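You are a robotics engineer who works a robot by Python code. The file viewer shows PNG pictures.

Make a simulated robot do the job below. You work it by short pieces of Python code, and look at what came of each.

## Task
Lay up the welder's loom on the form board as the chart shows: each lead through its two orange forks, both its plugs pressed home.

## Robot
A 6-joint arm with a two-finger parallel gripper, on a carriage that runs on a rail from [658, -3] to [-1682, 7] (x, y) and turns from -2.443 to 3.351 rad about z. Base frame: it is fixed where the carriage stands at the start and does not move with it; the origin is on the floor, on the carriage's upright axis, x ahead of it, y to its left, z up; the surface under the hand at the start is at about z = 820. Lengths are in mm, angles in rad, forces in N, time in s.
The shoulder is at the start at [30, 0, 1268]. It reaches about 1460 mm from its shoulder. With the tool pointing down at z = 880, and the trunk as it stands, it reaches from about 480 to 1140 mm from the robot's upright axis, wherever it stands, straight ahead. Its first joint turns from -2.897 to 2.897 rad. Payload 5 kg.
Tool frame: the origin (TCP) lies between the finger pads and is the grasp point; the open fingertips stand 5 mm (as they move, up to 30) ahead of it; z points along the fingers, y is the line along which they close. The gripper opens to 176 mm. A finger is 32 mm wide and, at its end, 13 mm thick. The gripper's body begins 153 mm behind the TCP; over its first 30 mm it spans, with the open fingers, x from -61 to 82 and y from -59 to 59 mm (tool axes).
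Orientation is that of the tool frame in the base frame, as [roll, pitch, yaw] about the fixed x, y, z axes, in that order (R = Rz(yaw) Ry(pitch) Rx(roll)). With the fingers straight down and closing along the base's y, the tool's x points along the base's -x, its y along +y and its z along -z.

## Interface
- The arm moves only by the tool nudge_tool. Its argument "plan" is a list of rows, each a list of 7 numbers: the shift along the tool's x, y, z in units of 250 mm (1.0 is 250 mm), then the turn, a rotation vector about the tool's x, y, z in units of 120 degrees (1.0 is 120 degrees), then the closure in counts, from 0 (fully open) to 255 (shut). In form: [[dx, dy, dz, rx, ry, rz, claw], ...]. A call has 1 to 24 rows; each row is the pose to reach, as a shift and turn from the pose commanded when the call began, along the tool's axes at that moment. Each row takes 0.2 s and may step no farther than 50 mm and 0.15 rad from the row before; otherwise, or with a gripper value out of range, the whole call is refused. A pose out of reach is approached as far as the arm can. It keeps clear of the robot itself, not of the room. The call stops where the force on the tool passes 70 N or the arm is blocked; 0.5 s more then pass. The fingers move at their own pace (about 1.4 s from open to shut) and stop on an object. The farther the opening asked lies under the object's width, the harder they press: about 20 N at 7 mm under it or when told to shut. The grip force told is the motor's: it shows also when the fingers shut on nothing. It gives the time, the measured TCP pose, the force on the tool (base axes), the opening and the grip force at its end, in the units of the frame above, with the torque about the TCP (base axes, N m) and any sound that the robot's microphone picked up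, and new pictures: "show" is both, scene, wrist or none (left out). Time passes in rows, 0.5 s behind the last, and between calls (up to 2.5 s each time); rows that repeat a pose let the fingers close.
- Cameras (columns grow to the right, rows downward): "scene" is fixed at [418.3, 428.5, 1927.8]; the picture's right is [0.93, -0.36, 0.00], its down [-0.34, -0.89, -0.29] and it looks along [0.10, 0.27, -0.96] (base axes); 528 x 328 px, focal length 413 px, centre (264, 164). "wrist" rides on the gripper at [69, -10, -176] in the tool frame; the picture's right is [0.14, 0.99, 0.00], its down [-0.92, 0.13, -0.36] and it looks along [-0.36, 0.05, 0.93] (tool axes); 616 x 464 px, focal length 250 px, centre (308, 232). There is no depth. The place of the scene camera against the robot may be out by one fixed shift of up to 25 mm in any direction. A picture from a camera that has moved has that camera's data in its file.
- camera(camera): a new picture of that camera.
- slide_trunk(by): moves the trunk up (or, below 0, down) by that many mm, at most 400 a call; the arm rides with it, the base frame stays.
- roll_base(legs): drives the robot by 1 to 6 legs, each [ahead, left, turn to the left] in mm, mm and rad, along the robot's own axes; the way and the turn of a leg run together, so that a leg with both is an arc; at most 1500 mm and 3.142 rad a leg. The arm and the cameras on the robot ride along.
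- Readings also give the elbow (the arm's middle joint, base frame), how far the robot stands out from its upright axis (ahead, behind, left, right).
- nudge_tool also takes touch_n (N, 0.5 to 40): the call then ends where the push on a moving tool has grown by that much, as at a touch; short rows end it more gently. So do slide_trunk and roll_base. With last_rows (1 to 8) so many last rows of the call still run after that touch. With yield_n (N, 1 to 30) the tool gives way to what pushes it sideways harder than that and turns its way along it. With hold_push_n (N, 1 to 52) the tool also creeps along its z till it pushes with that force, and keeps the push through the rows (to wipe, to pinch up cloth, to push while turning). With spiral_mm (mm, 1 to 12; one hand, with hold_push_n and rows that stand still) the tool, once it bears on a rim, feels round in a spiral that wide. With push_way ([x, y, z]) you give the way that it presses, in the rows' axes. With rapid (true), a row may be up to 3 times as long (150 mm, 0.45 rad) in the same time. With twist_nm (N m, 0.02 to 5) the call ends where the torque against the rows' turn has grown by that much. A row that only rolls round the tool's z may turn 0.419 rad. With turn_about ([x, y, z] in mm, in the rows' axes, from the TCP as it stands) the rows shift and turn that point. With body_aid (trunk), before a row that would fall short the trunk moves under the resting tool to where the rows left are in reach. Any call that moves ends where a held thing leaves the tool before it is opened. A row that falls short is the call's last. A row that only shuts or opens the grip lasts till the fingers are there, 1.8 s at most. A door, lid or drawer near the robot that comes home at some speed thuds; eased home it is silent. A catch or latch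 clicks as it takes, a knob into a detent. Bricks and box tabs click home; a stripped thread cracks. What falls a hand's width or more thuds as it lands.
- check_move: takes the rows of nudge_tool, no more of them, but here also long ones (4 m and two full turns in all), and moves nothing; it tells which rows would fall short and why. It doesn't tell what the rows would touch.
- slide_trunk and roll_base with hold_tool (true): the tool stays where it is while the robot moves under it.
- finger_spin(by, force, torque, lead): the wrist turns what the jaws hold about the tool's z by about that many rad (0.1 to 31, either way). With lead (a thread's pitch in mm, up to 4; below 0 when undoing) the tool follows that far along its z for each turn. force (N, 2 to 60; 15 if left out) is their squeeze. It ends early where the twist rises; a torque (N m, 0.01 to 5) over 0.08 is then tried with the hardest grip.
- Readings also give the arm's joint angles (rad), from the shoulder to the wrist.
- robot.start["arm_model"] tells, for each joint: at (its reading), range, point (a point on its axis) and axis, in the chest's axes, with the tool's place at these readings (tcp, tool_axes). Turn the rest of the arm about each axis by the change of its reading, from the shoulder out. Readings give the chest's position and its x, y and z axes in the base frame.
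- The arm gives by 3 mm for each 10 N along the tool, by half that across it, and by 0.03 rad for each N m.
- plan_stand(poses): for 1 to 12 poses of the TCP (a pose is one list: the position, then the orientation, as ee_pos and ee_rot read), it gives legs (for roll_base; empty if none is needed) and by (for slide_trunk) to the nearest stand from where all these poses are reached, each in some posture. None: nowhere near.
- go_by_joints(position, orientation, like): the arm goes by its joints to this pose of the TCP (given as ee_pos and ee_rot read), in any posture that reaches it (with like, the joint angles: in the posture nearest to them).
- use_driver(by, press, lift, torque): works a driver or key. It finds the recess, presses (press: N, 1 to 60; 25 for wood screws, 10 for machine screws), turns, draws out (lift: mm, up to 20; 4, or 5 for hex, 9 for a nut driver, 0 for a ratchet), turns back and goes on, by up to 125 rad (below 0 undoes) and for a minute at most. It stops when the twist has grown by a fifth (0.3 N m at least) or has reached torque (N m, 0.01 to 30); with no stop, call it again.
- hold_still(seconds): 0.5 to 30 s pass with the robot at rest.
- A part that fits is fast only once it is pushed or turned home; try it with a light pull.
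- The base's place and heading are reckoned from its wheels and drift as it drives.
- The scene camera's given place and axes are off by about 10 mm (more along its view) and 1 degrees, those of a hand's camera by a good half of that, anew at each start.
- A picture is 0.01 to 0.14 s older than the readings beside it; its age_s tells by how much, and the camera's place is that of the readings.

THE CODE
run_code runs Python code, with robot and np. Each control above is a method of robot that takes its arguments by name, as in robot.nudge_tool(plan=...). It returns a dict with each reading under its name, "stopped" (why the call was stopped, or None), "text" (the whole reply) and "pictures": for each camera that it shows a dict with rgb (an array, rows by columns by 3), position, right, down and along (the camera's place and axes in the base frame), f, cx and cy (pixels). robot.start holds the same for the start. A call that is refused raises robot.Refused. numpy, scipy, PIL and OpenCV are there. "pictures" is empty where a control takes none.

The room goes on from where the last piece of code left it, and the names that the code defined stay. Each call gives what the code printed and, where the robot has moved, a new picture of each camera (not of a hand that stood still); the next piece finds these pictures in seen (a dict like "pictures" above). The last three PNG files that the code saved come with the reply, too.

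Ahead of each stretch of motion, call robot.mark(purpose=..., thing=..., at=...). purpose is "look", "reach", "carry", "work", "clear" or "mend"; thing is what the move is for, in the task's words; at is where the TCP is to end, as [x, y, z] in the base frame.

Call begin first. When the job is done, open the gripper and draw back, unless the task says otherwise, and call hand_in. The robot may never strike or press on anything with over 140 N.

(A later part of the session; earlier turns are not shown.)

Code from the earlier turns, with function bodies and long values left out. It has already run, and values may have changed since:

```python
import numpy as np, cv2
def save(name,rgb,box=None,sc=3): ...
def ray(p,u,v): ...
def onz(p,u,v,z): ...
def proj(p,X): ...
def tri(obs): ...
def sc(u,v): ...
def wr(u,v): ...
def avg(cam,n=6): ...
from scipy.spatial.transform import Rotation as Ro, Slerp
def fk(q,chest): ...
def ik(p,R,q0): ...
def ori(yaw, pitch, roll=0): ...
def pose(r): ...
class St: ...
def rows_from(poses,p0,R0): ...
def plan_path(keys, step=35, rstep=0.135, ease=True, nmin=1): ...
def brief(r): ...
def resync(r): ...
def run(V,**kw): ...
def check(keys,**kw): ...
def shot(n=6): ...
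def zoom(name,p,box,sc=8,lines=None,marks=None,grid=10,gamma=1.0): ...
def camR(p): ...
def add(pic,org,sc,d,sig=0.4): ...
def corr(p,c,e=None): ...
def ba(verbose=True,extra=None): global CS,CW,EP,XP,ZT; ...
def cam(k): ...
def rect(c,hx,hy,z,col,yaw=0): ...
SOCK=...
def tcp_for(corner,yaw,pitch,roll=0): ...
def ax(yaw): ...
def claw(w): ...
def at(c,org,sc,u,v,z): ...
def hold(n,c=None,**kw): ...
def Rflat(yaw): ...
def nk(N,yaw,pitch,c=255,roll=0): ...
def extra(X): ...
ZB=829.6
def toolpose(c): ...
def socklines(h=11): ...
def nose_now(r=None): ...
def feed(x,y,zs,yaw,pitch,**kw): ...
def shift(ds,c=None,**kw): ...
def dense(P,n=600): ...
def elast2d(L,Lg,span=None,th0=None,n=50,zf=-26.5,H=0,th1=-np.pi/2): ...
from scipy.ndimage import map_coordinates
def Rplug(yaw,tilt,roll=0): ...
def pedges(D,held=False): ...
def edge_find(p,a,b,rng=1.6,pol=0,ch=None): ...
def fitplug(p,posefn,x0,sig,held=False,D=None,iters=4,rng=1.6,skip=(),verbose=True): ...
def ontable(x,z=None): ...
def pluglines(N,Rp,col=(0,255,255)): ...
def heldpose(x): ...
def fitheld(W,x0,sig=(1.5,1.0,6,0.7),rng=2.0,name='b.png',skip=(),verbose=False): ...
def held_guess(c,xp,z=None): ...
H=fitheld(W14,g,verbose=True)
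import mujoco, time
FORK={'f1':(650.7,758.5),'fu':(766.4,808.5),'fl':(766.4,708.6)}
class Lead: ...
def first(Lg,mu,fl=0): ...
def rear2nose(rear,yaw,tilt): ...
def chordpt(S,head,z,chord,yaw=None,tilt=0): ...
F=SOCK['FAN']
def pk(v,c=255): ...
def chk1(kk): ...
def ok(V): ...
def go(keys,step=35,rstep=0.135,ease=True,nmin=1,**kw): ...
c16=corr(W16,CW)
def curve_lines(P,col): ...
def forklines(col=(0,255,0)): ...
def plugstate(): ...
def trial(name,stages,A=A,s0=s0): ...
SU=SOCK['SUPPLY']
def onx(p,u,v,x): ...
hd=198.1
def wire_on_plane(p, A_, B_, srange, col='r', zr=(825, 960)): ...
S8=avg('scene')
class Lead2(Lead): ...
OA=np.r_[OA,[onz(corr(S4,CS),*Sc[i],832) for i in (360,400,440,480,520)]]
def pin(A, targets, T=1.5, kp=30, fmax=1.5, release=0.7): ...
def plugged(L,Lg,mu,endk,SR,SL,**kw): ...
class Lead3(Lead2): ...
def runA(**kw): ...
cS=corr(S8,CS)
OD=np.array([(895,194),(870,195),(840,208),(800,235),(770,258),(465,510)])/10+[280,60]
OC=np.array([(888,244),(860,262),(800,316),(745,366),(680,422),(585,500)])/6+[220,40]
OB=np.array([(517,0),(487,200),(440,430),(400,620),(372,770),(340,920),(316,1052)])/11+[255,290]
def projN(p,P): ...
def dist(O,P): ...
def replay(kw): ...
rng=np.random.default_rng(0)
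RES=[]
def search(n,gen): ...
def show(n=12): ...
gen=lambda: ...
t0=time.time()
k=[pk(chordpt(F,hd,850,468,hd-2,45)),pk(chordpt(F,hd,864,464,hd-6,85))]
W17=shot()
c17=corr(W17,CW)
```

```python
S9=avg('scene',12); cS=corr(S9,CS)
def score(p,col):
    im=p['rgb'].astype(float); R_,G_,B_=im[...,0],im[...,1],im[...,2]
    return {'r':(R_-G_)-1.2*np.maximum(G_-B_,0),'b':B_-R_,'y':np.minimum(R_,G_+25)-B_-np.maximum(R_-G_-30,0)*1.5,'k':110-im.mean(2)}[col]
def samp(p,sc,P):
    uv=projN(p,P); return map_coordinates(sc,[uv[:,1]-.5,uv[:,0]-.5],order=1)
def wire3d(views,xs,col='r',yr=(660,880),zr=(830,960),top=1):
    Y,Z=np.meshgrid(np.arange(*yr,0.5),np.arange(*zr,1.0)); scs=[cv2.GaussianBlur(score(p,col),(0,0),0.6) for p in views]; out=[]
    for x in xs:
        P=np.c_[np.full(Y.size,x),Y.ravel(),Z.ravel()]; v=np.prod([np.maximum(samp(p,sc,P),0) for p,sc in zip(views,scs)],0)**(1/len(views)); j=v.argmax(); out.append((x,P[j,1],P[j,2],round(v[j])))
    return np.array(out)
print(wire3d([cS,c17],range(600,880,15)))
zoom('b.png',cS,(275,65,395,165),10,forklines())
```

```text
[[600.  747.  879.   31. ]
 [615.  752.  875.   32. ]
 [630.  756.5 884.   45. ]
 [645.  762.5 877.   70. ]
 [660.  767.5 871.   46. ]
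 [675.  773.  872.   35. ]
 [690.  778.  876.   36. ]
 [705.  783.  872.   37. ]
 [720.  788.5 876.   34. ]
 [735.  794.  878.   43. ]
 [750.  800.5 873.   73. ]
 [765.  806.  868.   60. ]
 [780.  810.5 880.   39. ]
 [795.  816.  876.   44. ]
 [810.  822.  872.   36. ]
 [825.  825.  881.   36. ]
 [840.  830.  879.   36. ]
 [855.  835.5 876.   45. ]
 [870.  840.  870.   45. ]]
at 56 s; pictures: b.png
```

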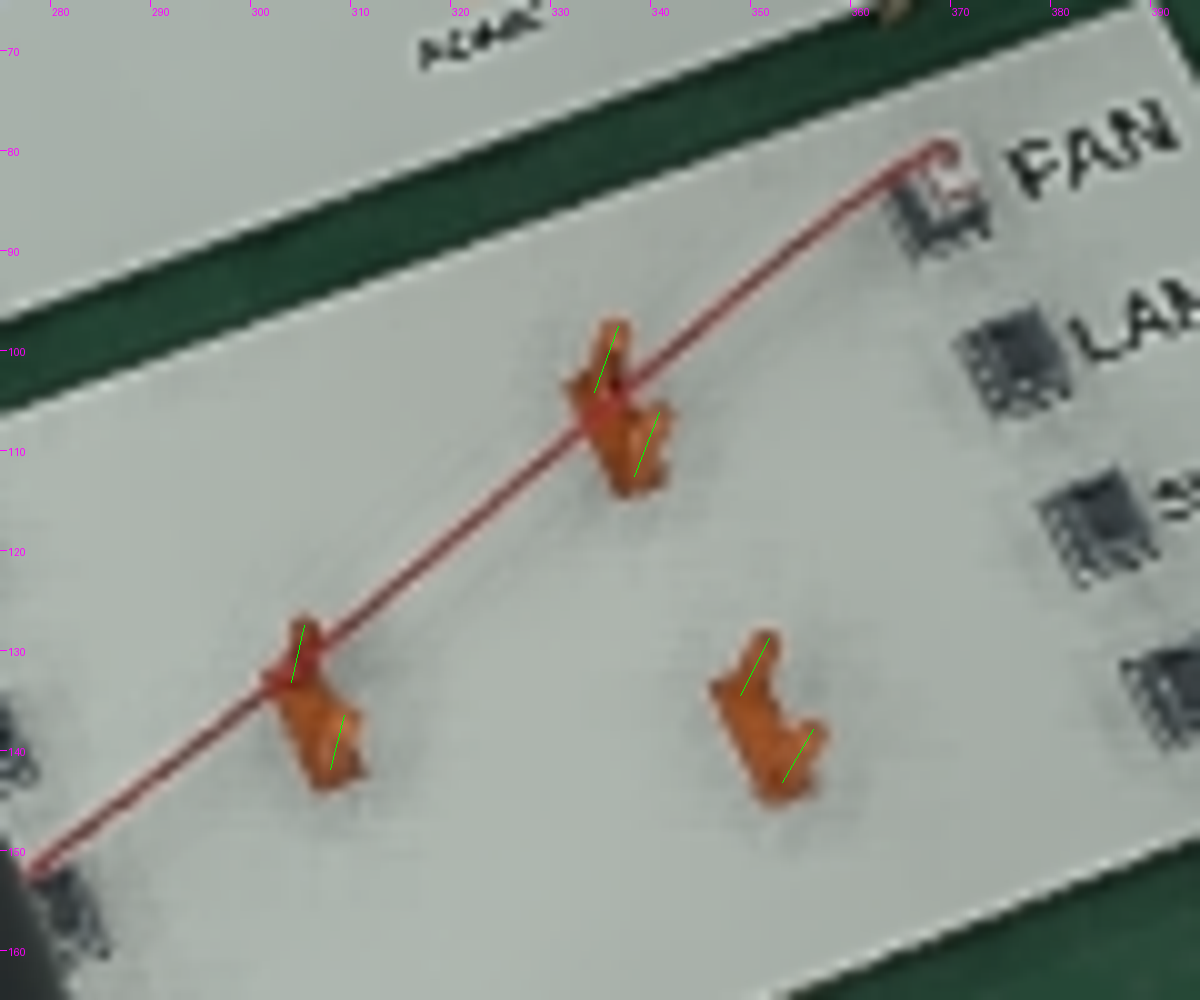

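```python
print([onx(c17,303.5,408.3,x).round() for x in (820,835,850,865)])
OE=wire3d([cS,c17],range(600,880,15))[:,:3]; cS9=cS
def replay2(kw):
    A,o=replay(kw)
    A.move(1,[chordpt(F,hd,850,468,hd-2,45),chordpt(F,hd,864,464,hd-6,85)],v=100)
    P=dense(A.pts()); o['E']=np.sqrt((dist(OE,P)**2).mean()); o['Epk']=projN(c17,P)[:,1].max()-408.3; o['Efu']=A.cross(766.4); o['Ef1']=A.cross(650.7); o['EL']=P[300:,2].max()
    o['cost']=(o['A']/8)**2+((o['xB']-502)/12)**2+(o['B']/2)**2+(o['Bpk']/2)**2+(o['C']/1)**2+(o['D']/1.2)**2+(o['E']/5)**2+(o['Epk']/1.5)**2
    return A,o
RES=[]
def search(n,gen):
    for i in range(n):
        kw=gen()
        try: A,o=replay2(kw)
        except Exception as e: print(e); continue
        RES.append((o['cost'],kw,o))
gen=lambda:dict(Lg=round(rng.uniform(85,135)),mu=round(rng.uniform(.5,1.2),1),endk=2,GJ=float(rng.choice([.7,2,5])),mplug=float(rng.choice([.008,.02])),ky=[None,10,13,16,20,28][rng.integers(6)])
t0=time.time(); search(30,gen); print(time.time()-t0); show(30)
```

```text
ug': 0.008, 'ky': 13} {'A': 19.3, 'xB': 485.3, 'B': 1.1, 'Bpk': -1.9, 'C': 0.4, 'D': 0.9, 'fu': [[815.0, 854.0]], 'f1': [[766.0, 835.0]], 'E': 14.8, 'Epk': 2.8, 'Efu': [[807.0, 864.0]], 'Ef1': [[766.0, 856.0]], 'EL': 889.6}
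28.7 {'Lg': 92, 'mu': 0.8, 'endk': 2, 'GJ': 0.7, 'mplug': 0.02, 'ky': 28} {'A': 12.2, 'xB': 483.6, 'B': 3.8, 'Bpk': -0.4, 'C': 0.6, 'D': 1.0, 'fu': [[808.0, 876.0]], 'f1': [[766.0, 835.0]], 'E': 10.5, 'Epk': 5.8, 'Efu': [[804.0, 886.0]], 'Ef1': [[765.0, 871.0]], 'EL': 897.4}
30.4 {'Lg': 92, 'mu': 1.0, 'endk': 2, 'GJ': 0.7, 'mplug': 0.008, 'ky': 20} {'A': 22.7, 'xB': 486.6, 'B': 2.3, 'Bpk': -3.2, 'C': 0.4, 'D': 0.9, 'fu': [[813.0, 862.0]], 'f1': [[766.0, 835.0]], 'E': 17.9, 'Epk': 2.8, 'Efu': [[806.0, 865.0]], 'Ef1': [[765.0, 850.0]], 'EL': 889.5}
33.3 {'Lg': 135, 'mu': 0.7, 'endk': 2, 'GJ': 0.7, 'mplug': 0.008, 'ky': 10} {'A': 29.3, 'xB': 487.3, 'B': 3.5, 'Bpk': -1.2, 'C': 2.6, 'D': 0.6, 'fu': [[816.0, 861.0]], 'f1': [[782.0, 833.0]], 'E': 6.6, 'Epk': 3.6, 'Efu': [[810.0, 876.0]], 'Ef1': [[770.0, 875.0]], 'EL': 895.4}
33.4 {'Lg': 129, 'mu': 0.9, 'endk': 2, 'GJ': 5.0, 'mplug': 0.02, 'ky': 13} {'A': 20.8, 'xB': 483.3, 'B': 1.8, 'Bpk': -1.0, 'C': 3.0, 'D': 2.9, 'fu': [[829.0, 873.0]], 'f1': [[791.0, 839.0]], 'E': 9.9, 'Epk': 3.2, 'Efu': [[812.0, 884.0]], 'Ef1': [[767.0, 883.0]], 'EL': 898.7}
37.7 {'Lg': 106, 'mu': 1.0, 'endk': 2, 'GJ': 5.0, 'mplug': 0.02, 'ky': 20} {'A': 11.2, 'xB': 482.2, 'B': 2.2, 'Bpk': -0.8, 'C': 3.7, 'D': 2.0, 'fu': [[823.0, 876.0]], 'f1': [[784.0, 837.0]], 'E': 12.2, 'Epk': 4.6, 'Efu': [[811.0, 889.0]], 'Ef1': [[769.0, 882.0]], 'EL': 900.5}
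40.2 {'Lg': 113, 'mu': 0.7, 'endk': 2, 'GJ': 5.0, 'mplug': 0.008, 'ky': 13} {'A': 25.3, 'xB': 490.5, 'B': 2.4, 'Bpk': -1.9, 'C': 3.0, 'D': 0.6, 'fu': [[816.0, 859.0]], 'f1': [[780.0, 834.0]], 'E': 19.3, 'Epk': 2.6, 'Efu': [[816.0, 864.0]], 'Ef1': [[779.0, 853.0]], 'EL': 889.0}
41.3 {'Lg': 97, 'mu': 1.1, 'endk': 2, 'GJ': 0.7, 'mplug': 0.02, 'ky': 28} {'A': 12.7, 'xB': 482.1, 'B': 3.0, 'Bpk': 1.6, 'C': 0.8, 'D': 0.8, 'fu': [[807.0, 885.0]], 'f1': [[766.0, 842.0]], 'E': 14.7, 'Epk': 7.3, 'Efu': [[804.0, 894.0]], 'Ef1': [[765.0, 882.0]], 'EL': 900.5}
42.3 {'Lg': 133, 'mu': 0.9, 'endk': 2, 'GJ': 5.0, 'mplug': 0.008, 'ky': 10} {'A': 27.7, 'xB': 486.2, 'B': 3.2, 'Bpk': -1.3, 'C': 3.1, 'D': 0.5, 'fu': [[816.0, 862.0]], 'f1': [[780.0, 835.0]], 'E': 17.4, 'Epk': 2.9, 'Efu': [[816.0, 864.0]], 'Ef1': [[779.0, 857.0]], 'EL': 889.7}
43.9 {'Lg': 99, 'mu': 1.0, 'endk': 2, 'GJ': 2.0, 'mplug': 0.02, 'ky': 28} {'A': 10.0, 'xB': 482.5, 'B': 2.8, 'Bpk': 1.9, 'C': 1.0, 'D': 0.7, 'fu': [[809.0, 888.0]], 'f1': [[766.0, 844.0]], 'E': 15.9, 'Epk': 7.6, 'Efu': [[806.0, 895.0]], 'Ef1': [[766.0, 885.0]], 'EL': 901.1}
44.1 {'Lg': 123, 'mu': 0.8, 'endk': 2, 'GJ': 2.0, 'mplug': 0.02, 'ky': 10} {'A': 31.8, 'xB': 483.2, 'B': 2.9, 'Bpk': -2.4, 'C': 2.5, 'D': 0.5, 'fu': [[816.0, 851.0]], 'f1': [[784.0, 832.0]], 'E': 18.7, 'Epk': 2.0, 'Efu': [[816.0, 861.0]], 'Ef1': [[779.0, 855.0]], 'EL': 889.0}
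48.0 {'Lg': 129, 'mu': 1.1, 'endk': 2, 'GJ': 5.0, 'mplug': 0.008, 'ky': 13} {'A': 19.2, 'xB': 483.3, 'B': 1.9, 'Bpk': -0.8, 'C': 3.5, 'D': 2.8, 'fu': [[825.0, 884.0]], 'f1': [[785.0, 847.0]], 'E': 16.3, 'Epk': 4.8, 'Efu': [[812.0, 892.0]], 'Ef1': [[767.0, 890.0]], 'EL': 902.9}
48.2 {'Lg': 126, 'mu': 0.9, 'endk': 2, 'GJ': 5.0, 'mplug': 0.02, 'ky': 16} {'A': 17.8, 'xB': 482.4, 'B': 1.4, 'Bpk': -0.4, 'C': 3.3, 'D': 2.7, 'fu': [[823.0, 889.0]], 'f1': [[784.0, 850.0]], 'E': 18.7, 'Epk': 4.8, 'Efu': [[810.0, 895.0]], 'Ef1': [[767.0, 894.0]], 'EL': 904.6}
70.5 {'Lg': 124, 'mu': 0.7, 'endk': 2, 'GJ': 5.0, 'mplug': 0.008, 'ky': 16} {'A': 13.5, 'xB': 487.8, 'B': 2.1, 'Bpk': 0.5, 'C': 3.8, 'D': 2.7, 'fu': [[822.0, 893.0]], 'f1': [[783.0, 852.0]], 'E': 24.4, 'Epk': 7.0, 'Efu': [[810.0, 902.0]], 'Ef1': [[766.0, 901.0]], 'EL': 910.1}
73.9 {'Lg': 106, 'mu': 0.8, 'endk': 2, 'GJ': 2.0, 'mplug': 0.008, 'ky': 28} {'A': 9.8, 'xB': 487.7, 'B': 1.5, 'Bpk': 3.8, 'C': 1.5, 'D': 0.6, 'fu': [[809.0, 895.0]], 'f1': [[766.0, 849.0]], 'E': 22.9, 'Epk': 9.9, 'Efu': [[807.0, 904.0]], 'Ef1': [[766.0, 895.0]], 'EL': 906.4}
80.7 {'Lg': 126, 'mu': 0.8, 'endk': 2, 'GJ': 0.7, 'mplug': 0.02, 'ky': 20} {'A': 24.1, 'xB': 483.3, 'B': 2.1, 'Bpk': 2.8, 'C': 1.1, 'D': 0.4, 'fu': [[805.0, 901.0]], 'f1': [[766.0, 859.0]], 'E': 27.9, 'Epk': 8.7, 'Efu': [[803.0, 906.0]], 'Ef1': [[764.0, 905.0]], 'EL': 909.8}
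95.8 {'Lg': 112, 'mu': 0.8, 'endk': 2, 'GJ': 0.7, 'mplug': 0.008, 'ky': 28} {'A': 16.3, 'xB': 487.1, 'B': 2.5, 'Bpk': 4.5, 'C': 1.5, 'D': 0.4, 'fu': [[806.0, 899.0]], 'f1': [[766.0, 853.0]], 'E': 27.2, 'Epk': 10.8, 'Efu': [[804.0, 908.0]], 'Ef1': [[764.0, 901.0]], 'EL': 909.1}
98.3 {'Lg': 113, 'mu': 0.9, 'endk': 2, 'GJ': 2.0, 'mplug': 0.008, 'ky': 28} {'A': 13.2, 'xB': 486.2, 'B': 2.7, 'Bpk': 4.7, 'C': 1.7, 'D': 0.6, 'fu': [[808.0, 900.0]], 'f1': [[766.0, 853.0]], 'E': 27.6, 'Epk': 10.9, 'Efu': [[806.0, 908.0]], 'Ef1': [[765.0, 902.0]], 'EL': 909.3}
105.0 {'Lg': 126, 'mu': 1.0, 'endk': 2, 'GJ': 5.0, 'mplug': 0.02, 'ky': 28} {'A': 24.8, 'xB': 482.3, 'B': 1.2, 'Bpk': 4.7, 'C': 1.8, 'D': 1.1, 'fu': [[810.0, 904.0]], 'f1': [[766.0, 863.0]], 'E': 29.6, 'Epk': 10.3, 'Efu': [[808.0, 909.0]], 'Ef1': [[766.0, 906.0]], 'EL': 909.5}
106.4 {'Lg': 134, 'mu': 1.2, 'endk': 2, 'GJ': 2.0, 'mplug': 0.008, 'ky': 16} {'A': 24.6, 'xB': 482.5, 'B': 1.3, 'Bpk': 3.2, 'C': 2.1, 'D': 0.7, 'fu': [[809.0, 902.0]], 'f1': [[766.0, 859.0]], 'E': 33.4, 'Epk': 9.7, 'Efu': [[806.0, 911.0]], 'Ef1': [[765.0, 913.0]], 'EL': 917.0}
109.0 {'Lg': 121, 'mu': 0.5, 'endk': 2, 'GJ': 0.7, 'mplug': 0.008, 'ky': 20} {'A': 18.9, 'xB': 491.1, 'B': 0.4, 'Bpk': 4.9, 'C': 1.8, 'D': 0.3, 'fu': [[806.0, 903.0]], 'f1': [[766.0, 857.0]], 'E': 31.3, 'Epk': 11.1, 'Efu': [[803.0, 911.0]], 'Ef1': [[764.0, 908.0]], 'EL': 912.8}
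120.2 {'Lg': 131, 'mu': 1.0, 'endk': 2, 'GJ': 2.0, 'mplug': 0.02, 'ky': 28} {'A': 32.2, 'xB': 482.4, 'B': 1.1, 'Bpk': 5.0, 'C': 1.7, 'D': 0.6, 'fu': [[807.0, 908.0]], 'f1': [[766.0, 870.0]], 'E': 31.6, 'Epk': 10.8, 'Efu': [[805.0, 911.0]], 'Ef1': [[765.0, 909.0]], 'EL': 911.3}
127.4 {'Lg': 132, 'mu': 0.6, 'endk': 2, 'GJ': 0.7, 'mplug': 0.02, 'ky': 28} {'A': 39.1, 'xB': 487.6, 'B': 1.4, 'Bpk': 5.0, 'C': 1.5, 'D': 0.3, 'fu': [[805.0, 909.0]], 'f1': [[767.0, 871.0]], 'E': 32.0, 'Epk': 10.8, 'Efu': [[803.0, 911.0]], 'Ef1': [[764.0, 910.0]], 'EL': 911.7}
141.1 {'Lg': 87, 'mu': 1.0, 'endk': 2, 'GJ': 0.7, 'mplug': 0.02, 'ky': 16} {'A': 27.2, 'xB': 480.5, 'B': 9.5, 'Bpk': -9.3, 'C': 4.1, 'D': 5.0, 'fu': [[787.0, 844.0]], 'f1': [[751.0, 837.0]], 'E': 33.5, 'Epk': -2.5, 'Efu': [[788.0, 844.0]], 'Ef1': [[751.0, 835.0]], 'EL': 885.6}
141.3 {'Lg': 91, 'mu': 1.1, 'endk': 2, 'GJ': 2.0, 'mplug': 0.008, 'ky': 13} {'A': 28.9, 'xB': 482.8, 'B': 10.1, 'Bpk': -8.7, 'C': 4.0, 'D': 5.1, 'fu': [[787.0, 841.0]], 'f1': [[751.0, 836.0]], 'E': 34.3, 'Epk': -0.2, 'Efu': [[787.0, 842.0]], 'Ef1': [[751.0, 835.0]], 'EL': 879.4}
165.0 {'Lg': 129, 'mu': 0.7, 'endk': 2, 'GJ': 0.7, 'mplug': 0.008, 'ky': None} {'A': 34.3, 'xB': 488.1, 'B': 1.8, 'Bpk': 6.9, 'C': 2.2, 'D': 0.4, 'fu': [[805.0, 909.0]], 'f1': [[766.0, 867.0]], 'E': 36.1, 'Epk': 13.1, 'Efu': [[804.0, 916.0]], 'Ef1': [[765.0, 914.0]], 'EL': 915.9}
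193.1 {'Lg': 133, 'mu': 0.5, 'endk': 2, 'GJ': 5.0, 'mplug': 0.008, 'ky': 28} {'A': 33.3, 'xB': 490.3, 'B': 1.0, 'Bpk': 7.4, 'C': 4.5, 'D': 2.7, 'fu': [[817.0, 911.0]], 'f1': [[779.0, 871.0]], 'E': 37.1, 'Epk': 13.5, 'Efu': [[809.0, 917.0]], 'Ef1': [[767.0, 916.0]], 'EL': 916.9}
209.3 {'Lg': 88, 'mu': 0.7, 'endk': 2, 'GJ': 5.0, 'mplug': 0.008, 'ky': 13} {'A': 45.4, 'xB': 486.4, 'B': 11.5, 'Bpk': -8.7, 'C': 5.1, 'D': 5.9, 'fu': [[785.0, 838.0]], 'f1': [[726.0, 832.0]], 'E': 42.2, 'Epk': -2.1, 'Efu': [[786.0, 838.0]], 'Ef1': [[728.0, 833.0]], 'EL': 875.7}
288.6 {'Lg': 85, 'mu': 0.8, 'endk': 2, 'GJ': 0.7, 'mplug': 0.008, 'ky': 10} {'A': 54.9, 'xB': 485.0, 'B': 12.2, 'Bpk': -12.2, 'C': 5.5, 'D': 6.2, 'fu': [[782.0, 834.0]], 'f1': [[722.0, 832.0]], 'E': 47.2, 'Epk': -6.6, 'Efu': [[783.0, 835.0]], 'Ef1': [[721.0, 832.0]], 'EL': 872.3}
at 56 s; pictures: none, as the robot has not moved
```

```python
class Lead4(Lead3):
    def __init__(s,eta=0.0,**kw):
        Lead3.__init__(s,**kw); s.eta=eta; s.qp=np.zeros((s.n+1,2))
    def step(s,n=5):
        mujoco.mj_step(s.m,s.d,n)
        e=s.d.qpos[7:].reshape(-1,3)[:,1:]-s.qp; m=np.sqrt((e*e).sum(1)); lim=np.full(s.n+1,s.ky*s.h); lim[[0,-1]]/=2
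        s.qp+=e*(np.maximum(m-lim,0)/(m+1e-12))[:,None]; s.m.qpos_spring[7:].reshape(-1,3)[:,1:]=s.qp*(1-s.eta)
    def state(s): return Lead.state(s)+(s.qp.copy(),)
    def restore(s,x): Lead.restore(s,x); s.qp=x[2].copy(); s.m.qpos_spring[7:].reshape(-1,3)[:,1:]=s.qp*(1-s.eta)
_L3=Lead3
def replay(kw):
    A=Lead4(L=496,**kw); A.lay([1030,643,ZB-6],7.8,3.9)
    A.move(0,[[1025,645,870,7.8,4],[985,690,960,6,25],[925,780,1000,2,58],[888,836,930,0,86],[882,839,868,0,90],[881.6,839.3,831,0,90]])
    o={}; P=dense(A.pts()); o['A']=np.sqrt((dist(OA,P)**2).mean()); o['xB']=A.d.site('nB').xpos[0]*1e3
    A.grabB(); A.move(1,[[506,599,825,202,9],chordpt(F,211.5,865,438,203,12),chordpt(F,211,920,455,205,22),chordpt(F,209.2,985,461,204,35),chordpt(F,203.5,995,462,201,58),chordpt(F,197.5,985,462,197.5,75)],v=180)
    uv=projN(c16,dense(A.pts())); o['B']=np.sqrt((dist(OB,uv)**2).mean()); o['Bpk']=uv[:,1].max()-385.6
    A.move(1,[chordpt(F,hd,930,469,hd,45),chordpt(F,hd,875,475,hd,22),chordpt(F,hd,840,478,hd,12),chordpt(F,hd,840,489,hd,12)])
    o['C']=np.sqrt((dist(OC,projN(cS9,dense(A.pts())))**2).mean())
    A.move(1,[chordpt(F,hd,842,464,hd,12)],v=50)
    o['D']=np.sqrt((dist(OD,projN(cS9,dense(A.pts())))**2).mean()); o['fu']=A.cross(766.4); o['f1']=A.cross(650.7)
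    return A,o
RES3=RES; RES=[]
gen=lambda:dict(Lg=round(rng.uniform(100,190)),mu=round(rng.uniform(.5,1.2),1),endk=2,GJ=float(rng.choice([.4,.7,2])),mplug=float(rng.choice([.005,.01,.02])),ky=round(float(np.exp(rng.uniform(np.log(3),np.log(35)))),1),eta=float(rng.choice([0,.05,.1,.2,.35])))
t0=time.time(); search(60,gen); print(time.time()-t0); show(10)
```

```text
224.10803318023682
39.7 {'Lg': 104, 'mu': 1.0, 'endk': 2, 'GJ': 0.7, 'mplug': 0.01, 'ky': 22.8, 'eta': 0.2} {'A': 10.4, 'xB': 483.1, 'B': 2.2, 'Bpk': -4.3, 'C': 3.2, 'D': 3.6, 'fu': [[832.0, 881.0]], 'f1': [[796.0, 833.0]], 'E': 10.7, 'Epk': 3.5, 'Efu': [[810.0, 889.0]], 'Ef1': [[769.0, 876.0]], 'EL': 906.5}
47.1 {'Lg': 108, 'mu': 1.0, 'endk': 2, 'GJ': 0.4, 'mplug': 0.02, 'ky': 21.4, 'eta': 0.2} {'A': 10.8, 'xB': 481.1, 'B': 2.9, 'Bpk': -2.7, 'C': 3.1, 'D': 4.0, 'fu': [[834.0, 881.0]], 'f1': [[798.0, 833.0]], 'E': 16.8, 'Epk': 3.7, 'Efu': [[810.0, 894.0]], 'Ef1': [[771.0, 890.0]], 'EL': 910.4}
48.1 {'Lg': 149, 'mu': 0.6, 'endk': 2, 'GJ': 2.0, 'mplug': 0.01, 'ky': 3.0, 'eta': 0.1} {'A': 22.2, 'xB': 475.2, 'B': 5.1, 'Bpk': -0.6, 'C': 1.9, 'D': 1.2, 'fu': [[820.0, 875.0]], 'f1': [[760.0, 835.0]], 'E': 24.2, 'Epk': 1.4, 'Efu': [[816.0, 866.0]], 'Ef1': [[762.0, 840.0]], 'EL': 884.9}
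49.6 {'Lg': 102, 'mu': 0.9, 'endk': 2, 'GJ': 0.7, 'mplug': 0.005, 'ky': 33.0, 'eta': 0.35} {'A': 17.3, 'xB': 487.1, 'B': 0.5, 'Bpk': 2.5, 'C': 1.4, 'D': 0.6, 'fu': [[808.0, 892.0]], 'f1': [[766.0, 843.0]], 'E': 16.0, 'Epk': 8.1, 'Efu': [[806.0, 897.0]], 'Ef1': [[766.0, 882.0]], 'EL': 905.0}
51.9 {'Lg': 106, 'mu': 1.0, 'endk': 2, 'GJ': 0.4, 'mplug': 0.005, 'ky': 7.9, 'eta': 0.35} {'A': 21.7, 'xB': 483.8, 'B': 4.2, 'Bpk': -5.8, 'C': 1.0, 'D': 1.3, 'fu': [[816.0, 870.0]], 'f1': [[766.0, 835.0]], 'E': 25.8, 'Epk': 1.4, 'Efu': [[809.0, 862.0]], 'Ef1': [[765.0, 837.0]], 'EL': 887.9}
58.8 {'Lg': 153, 'mu': 0.8, 'endk': 2, 'GJ': 2.0, 'mplug': 0.02, 'ky': 3.6, 'eta': 0.05} {'A': 26.8, 'xB': 480.6, 'B': 6.5, 'Bpk': 0.3, 'C': 1.4, 'D': 0.8, 'fu': [[816.0, 864.0]], 'f1': [[761.0, 835.0]], 'E': 28.1, 'Epk': 0.0, 'Efu': [[811.0, 859.0]], 'Ef1': [[759.0, 836.0]], 'EL': 881.6}
61.6 {'Lg': 144, 'mu': 0.8, 'endk': 2, 'GJ': 2.0, 'mplug': 0.005, 'ky': 4.4, 'eta': 0.1} {'A': 28.1, 'xB': 470.9, 'B': 5.5, 'Bpk': -5.0, 'C': 1.8, 'D': 0.8, 'fu': [[816.0, 865.0]], 'f1': [[763.0, 835.0]], 'E': 24.7, 'Epk': 1.3, 'Efu': [[812.0, 861.0]], 'Ef1': [[755.0, 843.0]], 'EL': 883.1}
62.5 {'Lg': 130, 'mu': 0.6, 'endk': 2, 'GJ': 2.0, 'mplug': 0.02, 'ky': 7.3, 'eta': 0.2} {'A': 19.3, 'xB': 481.7, 'B': 7.3, 'Bpk': -4.6, 'C': 3.3, 'D': 4.2, 'fu': [[834.0, 874.0]], 'f1': [[797.0, 834.0]], 'E': 15.3, 'Epk': 2.6, 'Efu': [[820.0, 878.0]], 'Ef1': [[780.0, 867.0]], 'EL': 897.7}
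65.9 {'Lg': 173, 'mu': 1.2, 'endk': 2, 'GJ': 0.7, 'mplug': 0.005, 'ky': 4.6, 'eta': 0.05} {'A': 26.2, 'xB': 487.5, 'B': 6.9, 'Bpk': -6.0, 'C': 2.7, 'D': 1.0, 'fu': [[816.0, 860.0]], 'f1': [[786.0, 833.0]], 'E': 24.7, 'Epk': 0.3, 'Efu': [[816.0, 860.0]], 'Ef1': [[780.0, 843.0]], 'EL': 884.6}
68.2 {'Lg': 111, 'mu': 0.6, 'endk': 2, 'GJ': 0.4, 'mplug': 0.005, 'ky': 25.4, 'eta': 0.2} {'A': 8.7, 'xB': 487.5, 'B': 2.6, 'Bpk': 3.5, 'C': 1.5, 'D': 0.5, 'fu': [[807.0, 901.0]], 'f1': [[766.0, 851.0]], 'E': 25.3, 'Epk': 8.6, 'Efu': [[805.0, 905.0]], 'Ef1': [[766.0, 900.0]], 'EL': 913.6}
at 56 s; pictures: none, as the robot has not moved
```

```python
ENS=[]
for kw in [dict(Lg=110,mu=1,GJ=.7,mplug=.01,ky=13,eta=0),dict(Lg=104,mu=1,GJ=.7,mplug=.01,ky=20,eta=.1),dict(Lg=149,mu=.6,GJ=2,mplug=.01,ky=3,eta=.1),dict(Lg=92,mu=.8,GJ=.7,mplug=.02,ky=28,eta=0),dict(Lg=130,mu=.7,GJ=.7,mplug=.01,ky=11,eta=0)]:
    kw['endk']=2; A,o=replay2(kw); ENS.append((A,A.state())); print(kw,{k:(round(float(v),1) if not isinstance(v,list) else v) for k,v in o.items()})
def inside(A,f):
    x,y=FORK[f]; c=A.cross(x); ok_=[q for q in c if abs(q[0]-y)<14]; return (f'{int(ok_[0][1])}' if ok_ and len(c)==1 else f'out{c}')
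def trials(name,keys,forks=('fu','f1'),ens=None):
    out=[]
    for A,s0 in (ens or ENS):
        A.restore(s0); A.move(1,keys,v=100,settle=1.0); out.append('/'.join(inside(A,f) for f in forks))
    print(name,out)
fin=[[*SU,848,180,90],[*SU,831,180,90]]
trials('T1',[[470,704,848,190,90]]+fin)
trials('T2',[chordpt(F,hd,850,468,hd,25),[470,706,845,196,25],[520,720,850,190,60]]+fin)
trials('T2b',[chordpt(F,hd,850,468,hd,45),[480,708,846,196,50],[530,724,850,188,75]]+fin)
trials('T4',[chordpt(F,hd,850,468,hd,25),[480,680,845,205,25],[525,705,850,200,60]]+fin)
trials('T5',[chordpt(F,hd,850,468,hd,25),[470,706,845,196,10],[520,720,860,190,20],[555,730,860,184,60]]+fin)
```

```text
{'Lg': 110, 'mu': 1, 'GJ': 0.7, 'mplug': 0.01, 'ky': 13, 'eta': 0, 'endk': 2} {'A': 44.6, 'xB': 480.9, 'B': 10.6, 'Bpk': -12.6, 'C': 3.4, 'D': 2.6, 'fu': [[815.0, 840.0]], 'f1': [[723.0, 832.0]], 'E': 41.8, 'Epk': -9.5, 'Efu': [[815.0, 840.0]], 'Ef1': [[725.0, 835.0]], 'EL': 870.4, 'cost': 228.1}
{'Lg': 104, 'mu': 1, 'GJ': 0.7, 'mplug': 0.01, 'ky': 20, 'eta': 0.1, 'endk': 2} {'A': 20.7, 'xB': 482.4, 'B': 5.0, 'Bpk': -9.8, 'C': 2.7, 'D': 5.7, 'fu': [[845.0, 877.0]], 'f1': [[808.0, 834.0]], 'E': 31.2, 'Epk': -2.7, 'Efu': [[829.0, 865.0]], 'Ef1': [[790.0, 838.0]], 'EL': 891.7, 'cost': 111.9}
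{'Lg': 149, 'mu': 0.6, 'GJ': 2, 'mplug': 0.01, 'ky': 3, 'eta': 0.1, 'endk': 2} {'A': 22.2, 'xB': 475.2, 'B': 5.1, 'Bpk': -0.6, 'C': 1.9, 'D': 1.2, 'fu': [[820.0, 875.0]], 'f1': [[760.0, 835.0]], 'E': 24.2, 'Epk': 1.4, 'Efu': [[816.0, 866.0]], 'Ef1': [[762.0, 840.0]], 'EL': 884.9, 'cost': 48.1}
{'Lg': 92, 'mu': 0.8, 'GJ': 0.7, 'mplug': 0.02, 'ky': 28, 'eta': 0, 'endk': 2} {'A': 32.3, 'xB': 481.3, 'B': 7.7, 'Bpk': -11.9, 'C': 5.7, 'D': 6.2, 'fu': [[855.0, 860.0]], 'f1': [[804.0, 832.0]], 'E': 45.1, 'Epk': -4.8, 'Efu': [[842.0, 858.0]], 'Ef1': [[809.0, 832.0]], 'EL': 879.3, 'cost': 219.4}
{'Lg': 130, 'mu': 0.7, 'GJ': 0.7, 'mplug': 0.01, 'ky': 11, 'eta': 0, 'endk': 2} {'A': 41.1, 'xB': 477.9, 'B': 10.0, 'Bpk': -12.9, 'C': 4.0, 'D': 2.1, 'fu': [[837.0, 852.0]], 'f1': [[733.0, 834.0]], 'E': 37.8, 'Epk': -9.6, 'Efu': [[829.0, 846.0]], 'Ef1': [[737.0, 836.0]], 'EL': 880.1, 'cost': 214.1}
T1 ['840/out[[634.0, 845.0]]', 'out[[864.0, 870.0]]/out[[702.0, 891.0]]', '866/839', 'out[[856.0, 855.0]]/out[[790.0, 833.0]]', 'out[[829.0, 847.0]]/out[[645.0, 855.0]]']
T2 ['839/out[[644.0, 847.0]]', 'out[[905.0, 852.0]]/out[[900.0, 825.0]]', 'out[[832.0, 876.0]]/835', 'out[[904.0, 845.0]]/out[[900.0, 824.0]]', 'out[[829.0, 849.0]]/out[[644.0, 848.0]]']
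T2b ['839/out[[641.0, 845.0]]', 'out[[883.0, 876.0]]/out[[787.0, 835.0]]', 'out[[828.0, 874.0]]/835', 'out[[903.0, 853.0]]/out[[831.0, 834.0]]', 'out[[829.0, 849.0]]/out[[642.0, 848.0]]']
T4 ['838/out[[655.0, 853.0]]', 'out[[905.0, 852.0]]/out[[900.0, 825.0]]', 'out[[837.0, 876.0]]/835', 'out[[889.0, 852.0]]/out[[877.0, 832.0]]', 'out[[871.0, 848.0]]/out[[686.0, 860.0]]']
T5 ['840/out[[696.0, 832.0]]', 'out[[906.0, 852.0]]/out[[901.0, 825.0]]', 'out[[835.0, 875.0]]/835', 'out[[911.0, 844.0]]/out[[902.0, 823.0]]', 'out[[829.0, 848.0]]/out[[641.0, 845.0]]']
at 56 s; pictures: none, as the robot has not moved
```

```python
L4=Lead4
ENS=[]
def mk3(**kw): return _L3(**kw)
for c,kw,o in sorted(RES3,key=lambda x:x[0])[:4]:
    Lead4=mk3; A,o=replay2(kw); ENS.append((A,A.state())); print(kw,{k:(round(float(v),1) if not isinstance(v,list) else v) for k,v in o.items()})
Lead4=L4
for c,kw,o in [sorted(RES,key=lambda x:x[0])[i] for i in (0,2)]:
    A,o=replay2(kw); ENS.append((A,A.state()))
trials('T1',[[470,704,848,190,90]]+fin)
trials('T2',[chordpt(F,hd,850,468,hd,25),[470,706,845,196,25],[520,720,850,190,60]]+fin)
trials('T2b',[chordpt(F,hd,850,468,hd,45),[480,708,846,196,50],[530,724,850,188,75]]+fin)
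trials('T4',[chordpt(F,hd,850,468,hd,25),[480,680,845,205,25],[525,705,850,200,60]]+fin)
trials('T6',[[470,704,848,190,110],[530,724,848,185,110]]+fin)
```

```text
{'Lg': 99, 'mu': 0.9, 'endk': 2, 'GJ': 5.0, 'mplug': 0.02, 'ky': 20} {'A': 16.4, 'xB': 482.9, 'B': 2.3, 'Bpk': -1.9, 'C': 0.9, 'D': 0.9, 'fu': [[816.0, 866.0]], 'f1': [[766.0, 835.0]], 'E': 11.0, 'Epk': 2.3, 'Efu': [[811.0, 873.0]], 'Ef1': [[766.0, 861.0]], 'EL': 894.2, 'cost': 17.6}
{'Lg': 111, 'mu': 1.2, 'endk': 2, 'GJ': 0.7, 'mplug': 0.008, 'ky': 13} {'A': 19.3, 'xB': 485.3, 'B': 1.1, 'Bpk': -1.9, 'C': 0.5, 'D': 0.8, 'fu': [[816.0, 853.0]], 'f1': [[766.0, 835.0]], 'E': 15.7, 'Epk': 2.6, 'Efu': [[807.0, 863.0]], 'Ef1': [[766.0, 855.0]], 'EL': 889.7, 'cost': 22.4}
{'Lg': 92, 'mu': 0.8, 'endk': 2, 'GJ': 0.7, 'mplug': 0.02, 'ky': 28} {'A': 12.2, 'xB': 483.6, 'B': 3.8, 'Bpk': -0.4, 'C': 0.6, 'D': 1.0, 'fu': [[808.0, 876.0]], 'f1': [[766.0, 836.0]], 'E': 10.5, 'Epk': 5.8, 'Efu': [[804.0, 886.0]], 'Ef1': [[765.0, 871.0]], 'EL': 897.4, 'cost': 28.7}
{'Lg': 92, 'mu': 1.0, 'endk': 2, 'GJ': 0.7, 'mplug': 0.008, 'ky': 20} {'A': 22.7, 'xB': 486.6, 'B': 2.3, 'Bpk': -3.2, 'C': 0.4, 'D': 0.9, 'fu': [[813.0, 862.0]], 'f1': [[766.0, 835.0]], 'E': 17.9, 'Epk': 2.8, 'Efu': [[806.0, 865.0]], 'Ef1': [[765.0, 850.0]], 'EL': 889.5, 'cost': 30.4}
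T1 ['855/850', '847/843', '867/857', '856/841', 'out[[900.0, 903.0]]/out[[898.0, 897.0]]', '866/839']
T2 ['869/835', '856/835', 'out[[903.0, 871.0]]/out[[881.0, 850.0]]', '864/837', 'out[[900.0, 903.0]]/out[[898.0, 898.0]]', 'out[[832.0, 876.0]]/835']
T2b ['857/851', '855/836', 'out[[847.0, 882.0]]/841', '863/837', 'out[[900.0, 902.0]]/out[[898.0, 896.0]]', 'out[[828.0, 874.0]]/835']
T4 ['870/835', '845/835', 'out[[903.0, 869.0]]/out[[881.0, 848.0]]', '863/837', 'out[[900.0, 901.0]]/out[[898.0, 895.0]]', 'out[[837.0, 876.0]]/835']
T6 ['855/850', '848/843', 'out[[903.0, 870.0]]/out[[881.0, 848.0]]', '856/840', 'out[[904.0, 893.0]]/out[[900.0, 883.0]]', '866/839']
at 56 s; pictures: none, as the robot has not moved
```

```python
k=[pk([462,702,846,190,88]),pk([492,711,848,187,90])]
r=go(k,step=16,rstep=0.1)
def both(xs=range(570,880,15),col='r',**kw):
    global Wl,Sl,cW,cS
    Wl=shot(); Sl=avg('scene',10); cW=corr(Wl,CW); cS=corr(Sl,CS); print(wire3d([cS,cW],xs,col,**kw).tolist())
    zoom('a.png',cW,(240,230,400,420),6,gamma=.8); zoom('b.png',cS,(255,60,405,180),8)
both()
```

```text
t 57.7 pos [470.7, 708.5, 886.2] F [-0.2, 0.5, -0.2] T [0.02, 0.0, 0.01] w 16.2 gf 19.2 stop None
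   > joints allow a turn about the tool's z of: [0.349, -5.585]
   err [ 0.5  0.2 -0.6] [ 0.07  0.14 -0.11] q [-2.0, 1.073, 0.0, 1.803, -0.867, 0.588, 2.677]
[[570.0, 660.0, 830.0, 0.0], [585.0, 660.0, 830.0, 0.0], [600.0, 660.0, 830.0, 0.0], [615.0, 660.0, 830.0, 0.0], [630.0, 733.5, 895.0, 51.0], [645.0, 739.0, 873.0, 54.0], [660.0, 749.5, 857.0, 29.0], [675.0, 763.5, 834.0, 24.0], [690.0, 769.5, 830.0, 23.0], [705.0, 777.0, 830.0, 24.0], [720.0, 784.5, 830.0, 30.0], [735.0, 791.5, 843.0, 38.0], [750.0, 798.5, 839.0, 58.0], [765.0, 804.0, 833.0, 69.0], [780.0, 808.5, 830.0, 43.0], [795.0, 816.5, 863.0, 39.0], [810.0, 822.0, 873.0, 43.0], [825.0, 828.0, 869.0, 33.0], [840.0, 831.5, 877.0, 41.0], [855.0, 836.0, 875.0, 49.0], [870.0, 840.5, 869.0, 44.0]]
at 58 s; pictures: scene, wrist, a.png, b.png
```

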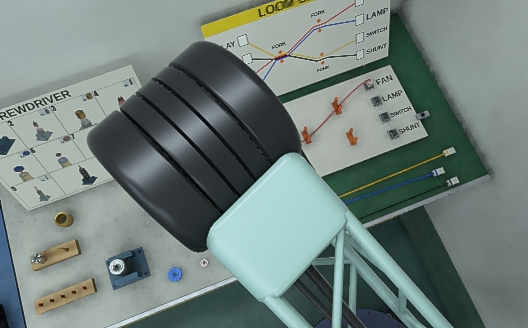

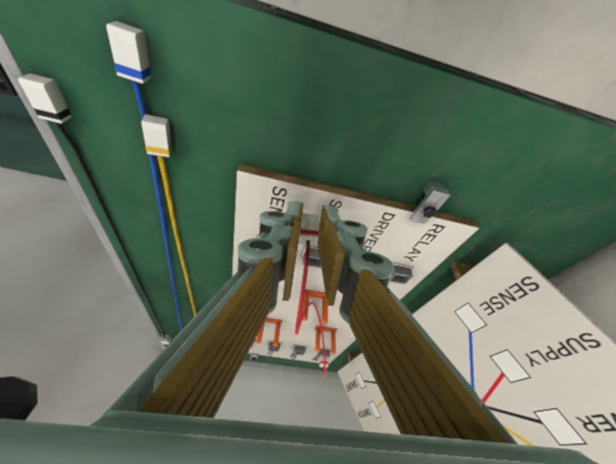

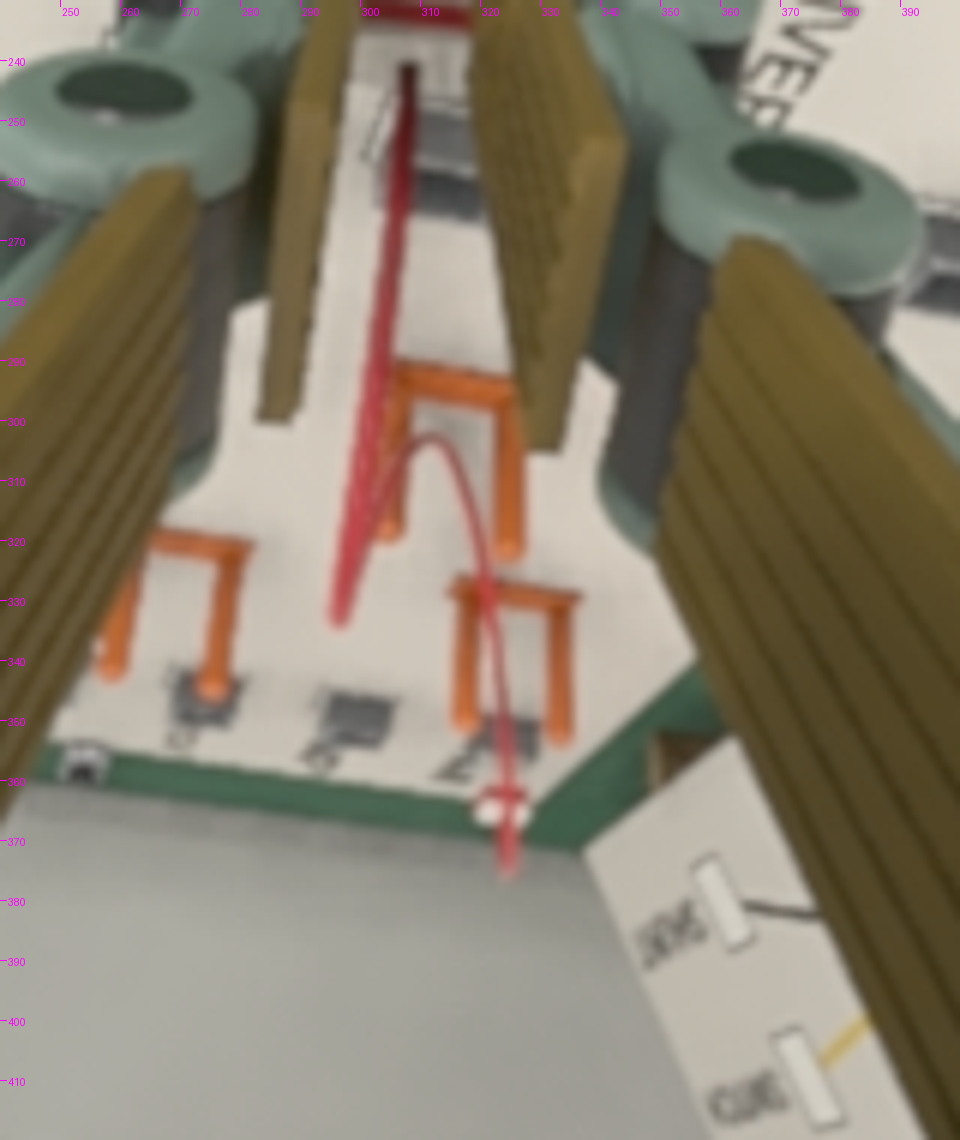

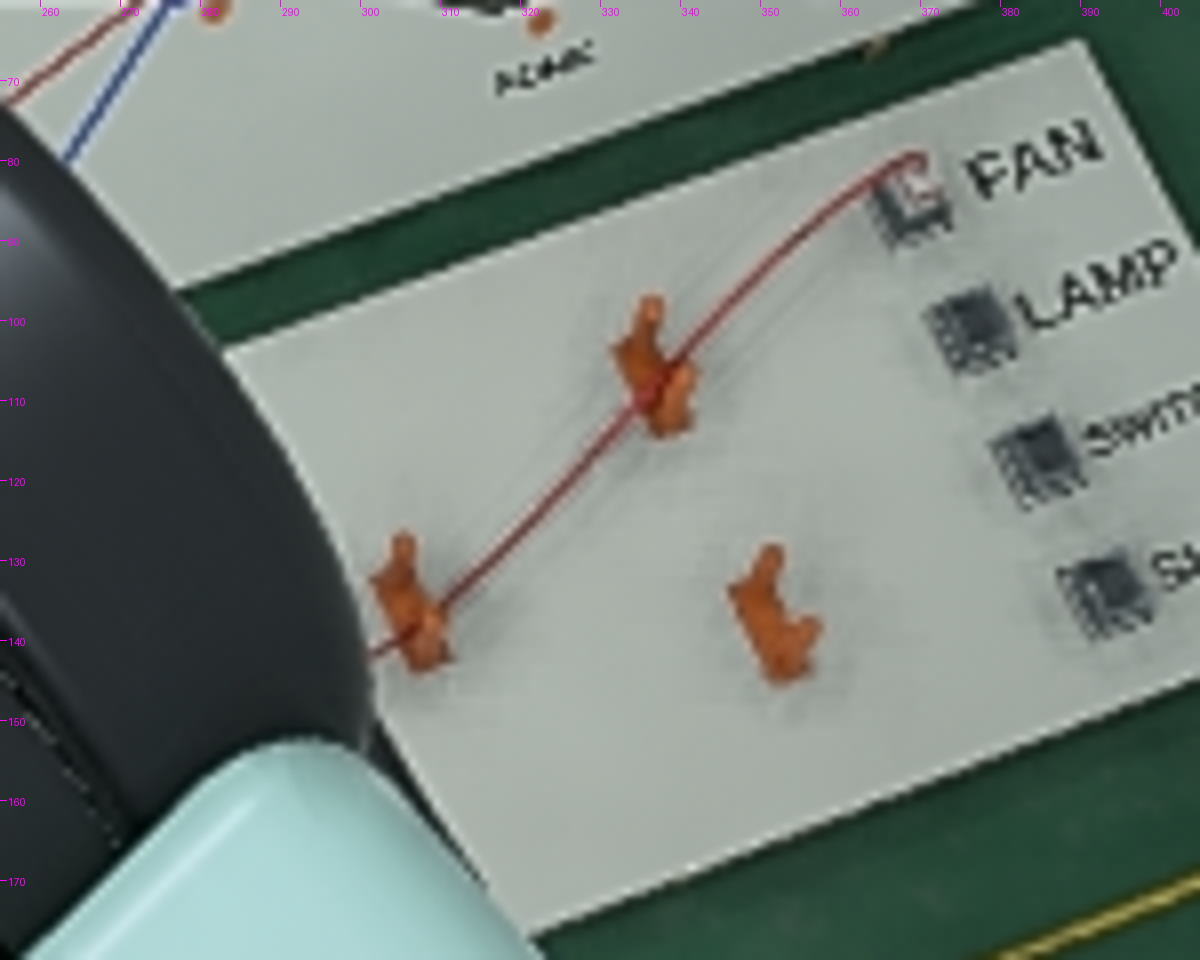

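```python
k=[pk([530,724,849,183,90]),pk([*SU,851,180,90])]
r=go(k,step=16,rstep=0.1)
both(xs=range(630,880,15))
H=fitheld(Wl,H,sig=(1,.7,4,.5),name=None)
P,R=toolpose(cW); N_,Rp=heldpose(H)
zoom('c.png',cW,(200,170,420,270),6,socklines()+pluglines(P+R@N_,R@Rp),gamma=.8)
```

```text
t 59.3 pos [539.8, 730.9, 888.9] F [-0.1, -0.4, 0.0] T [0.04, 0.02, 0.01] w 16.2 gf 19.8 stop None
   > joints allow a turn about the tool's z of: [0.349, -5.585]
   err [ 0.4 -0.6 -0.9] [ 0.18 -0.1   0.  ] q [-1.901, 1.079, 0.0, 1.772, -0.831, 0.611, 2.655]
[[630.0, 660.0, 830.0, 0.0], [645.0, 660.0, 830.0, 0.0], [660.0, 660.0, 830.0, 0.0], [675.0, 660.0, 830.0, 0.0], [690.0, 660.0, 830.0, 0.0], [705.0, 660.0, 830.0, 0.0], [720.0, 660.0, 830.0, 0.0], [735.0, 660.0, 830.0, 0.0], [750.0, 660.0, 830.0, 0.0], [765.0, 660.0, 830.0, 0.0], [780.0, 660.0, 830.0, 0.0], [795.0, 660.0, 830.0, 0.0], [810.0, 821.5, 898.0, 2.0], [825.0, 828.0, 882.0, 35.0], [840.0, 833.0, 880.0, 41.0], [855.0, 837.0, 874.0, 50.0], [870.0, 840.5, 869.0, 44.0]]
held [-2.4 45.4 26.3  0. ]
at 59 s; pictures: scene, wrist, a.png, b.png, c.png
```

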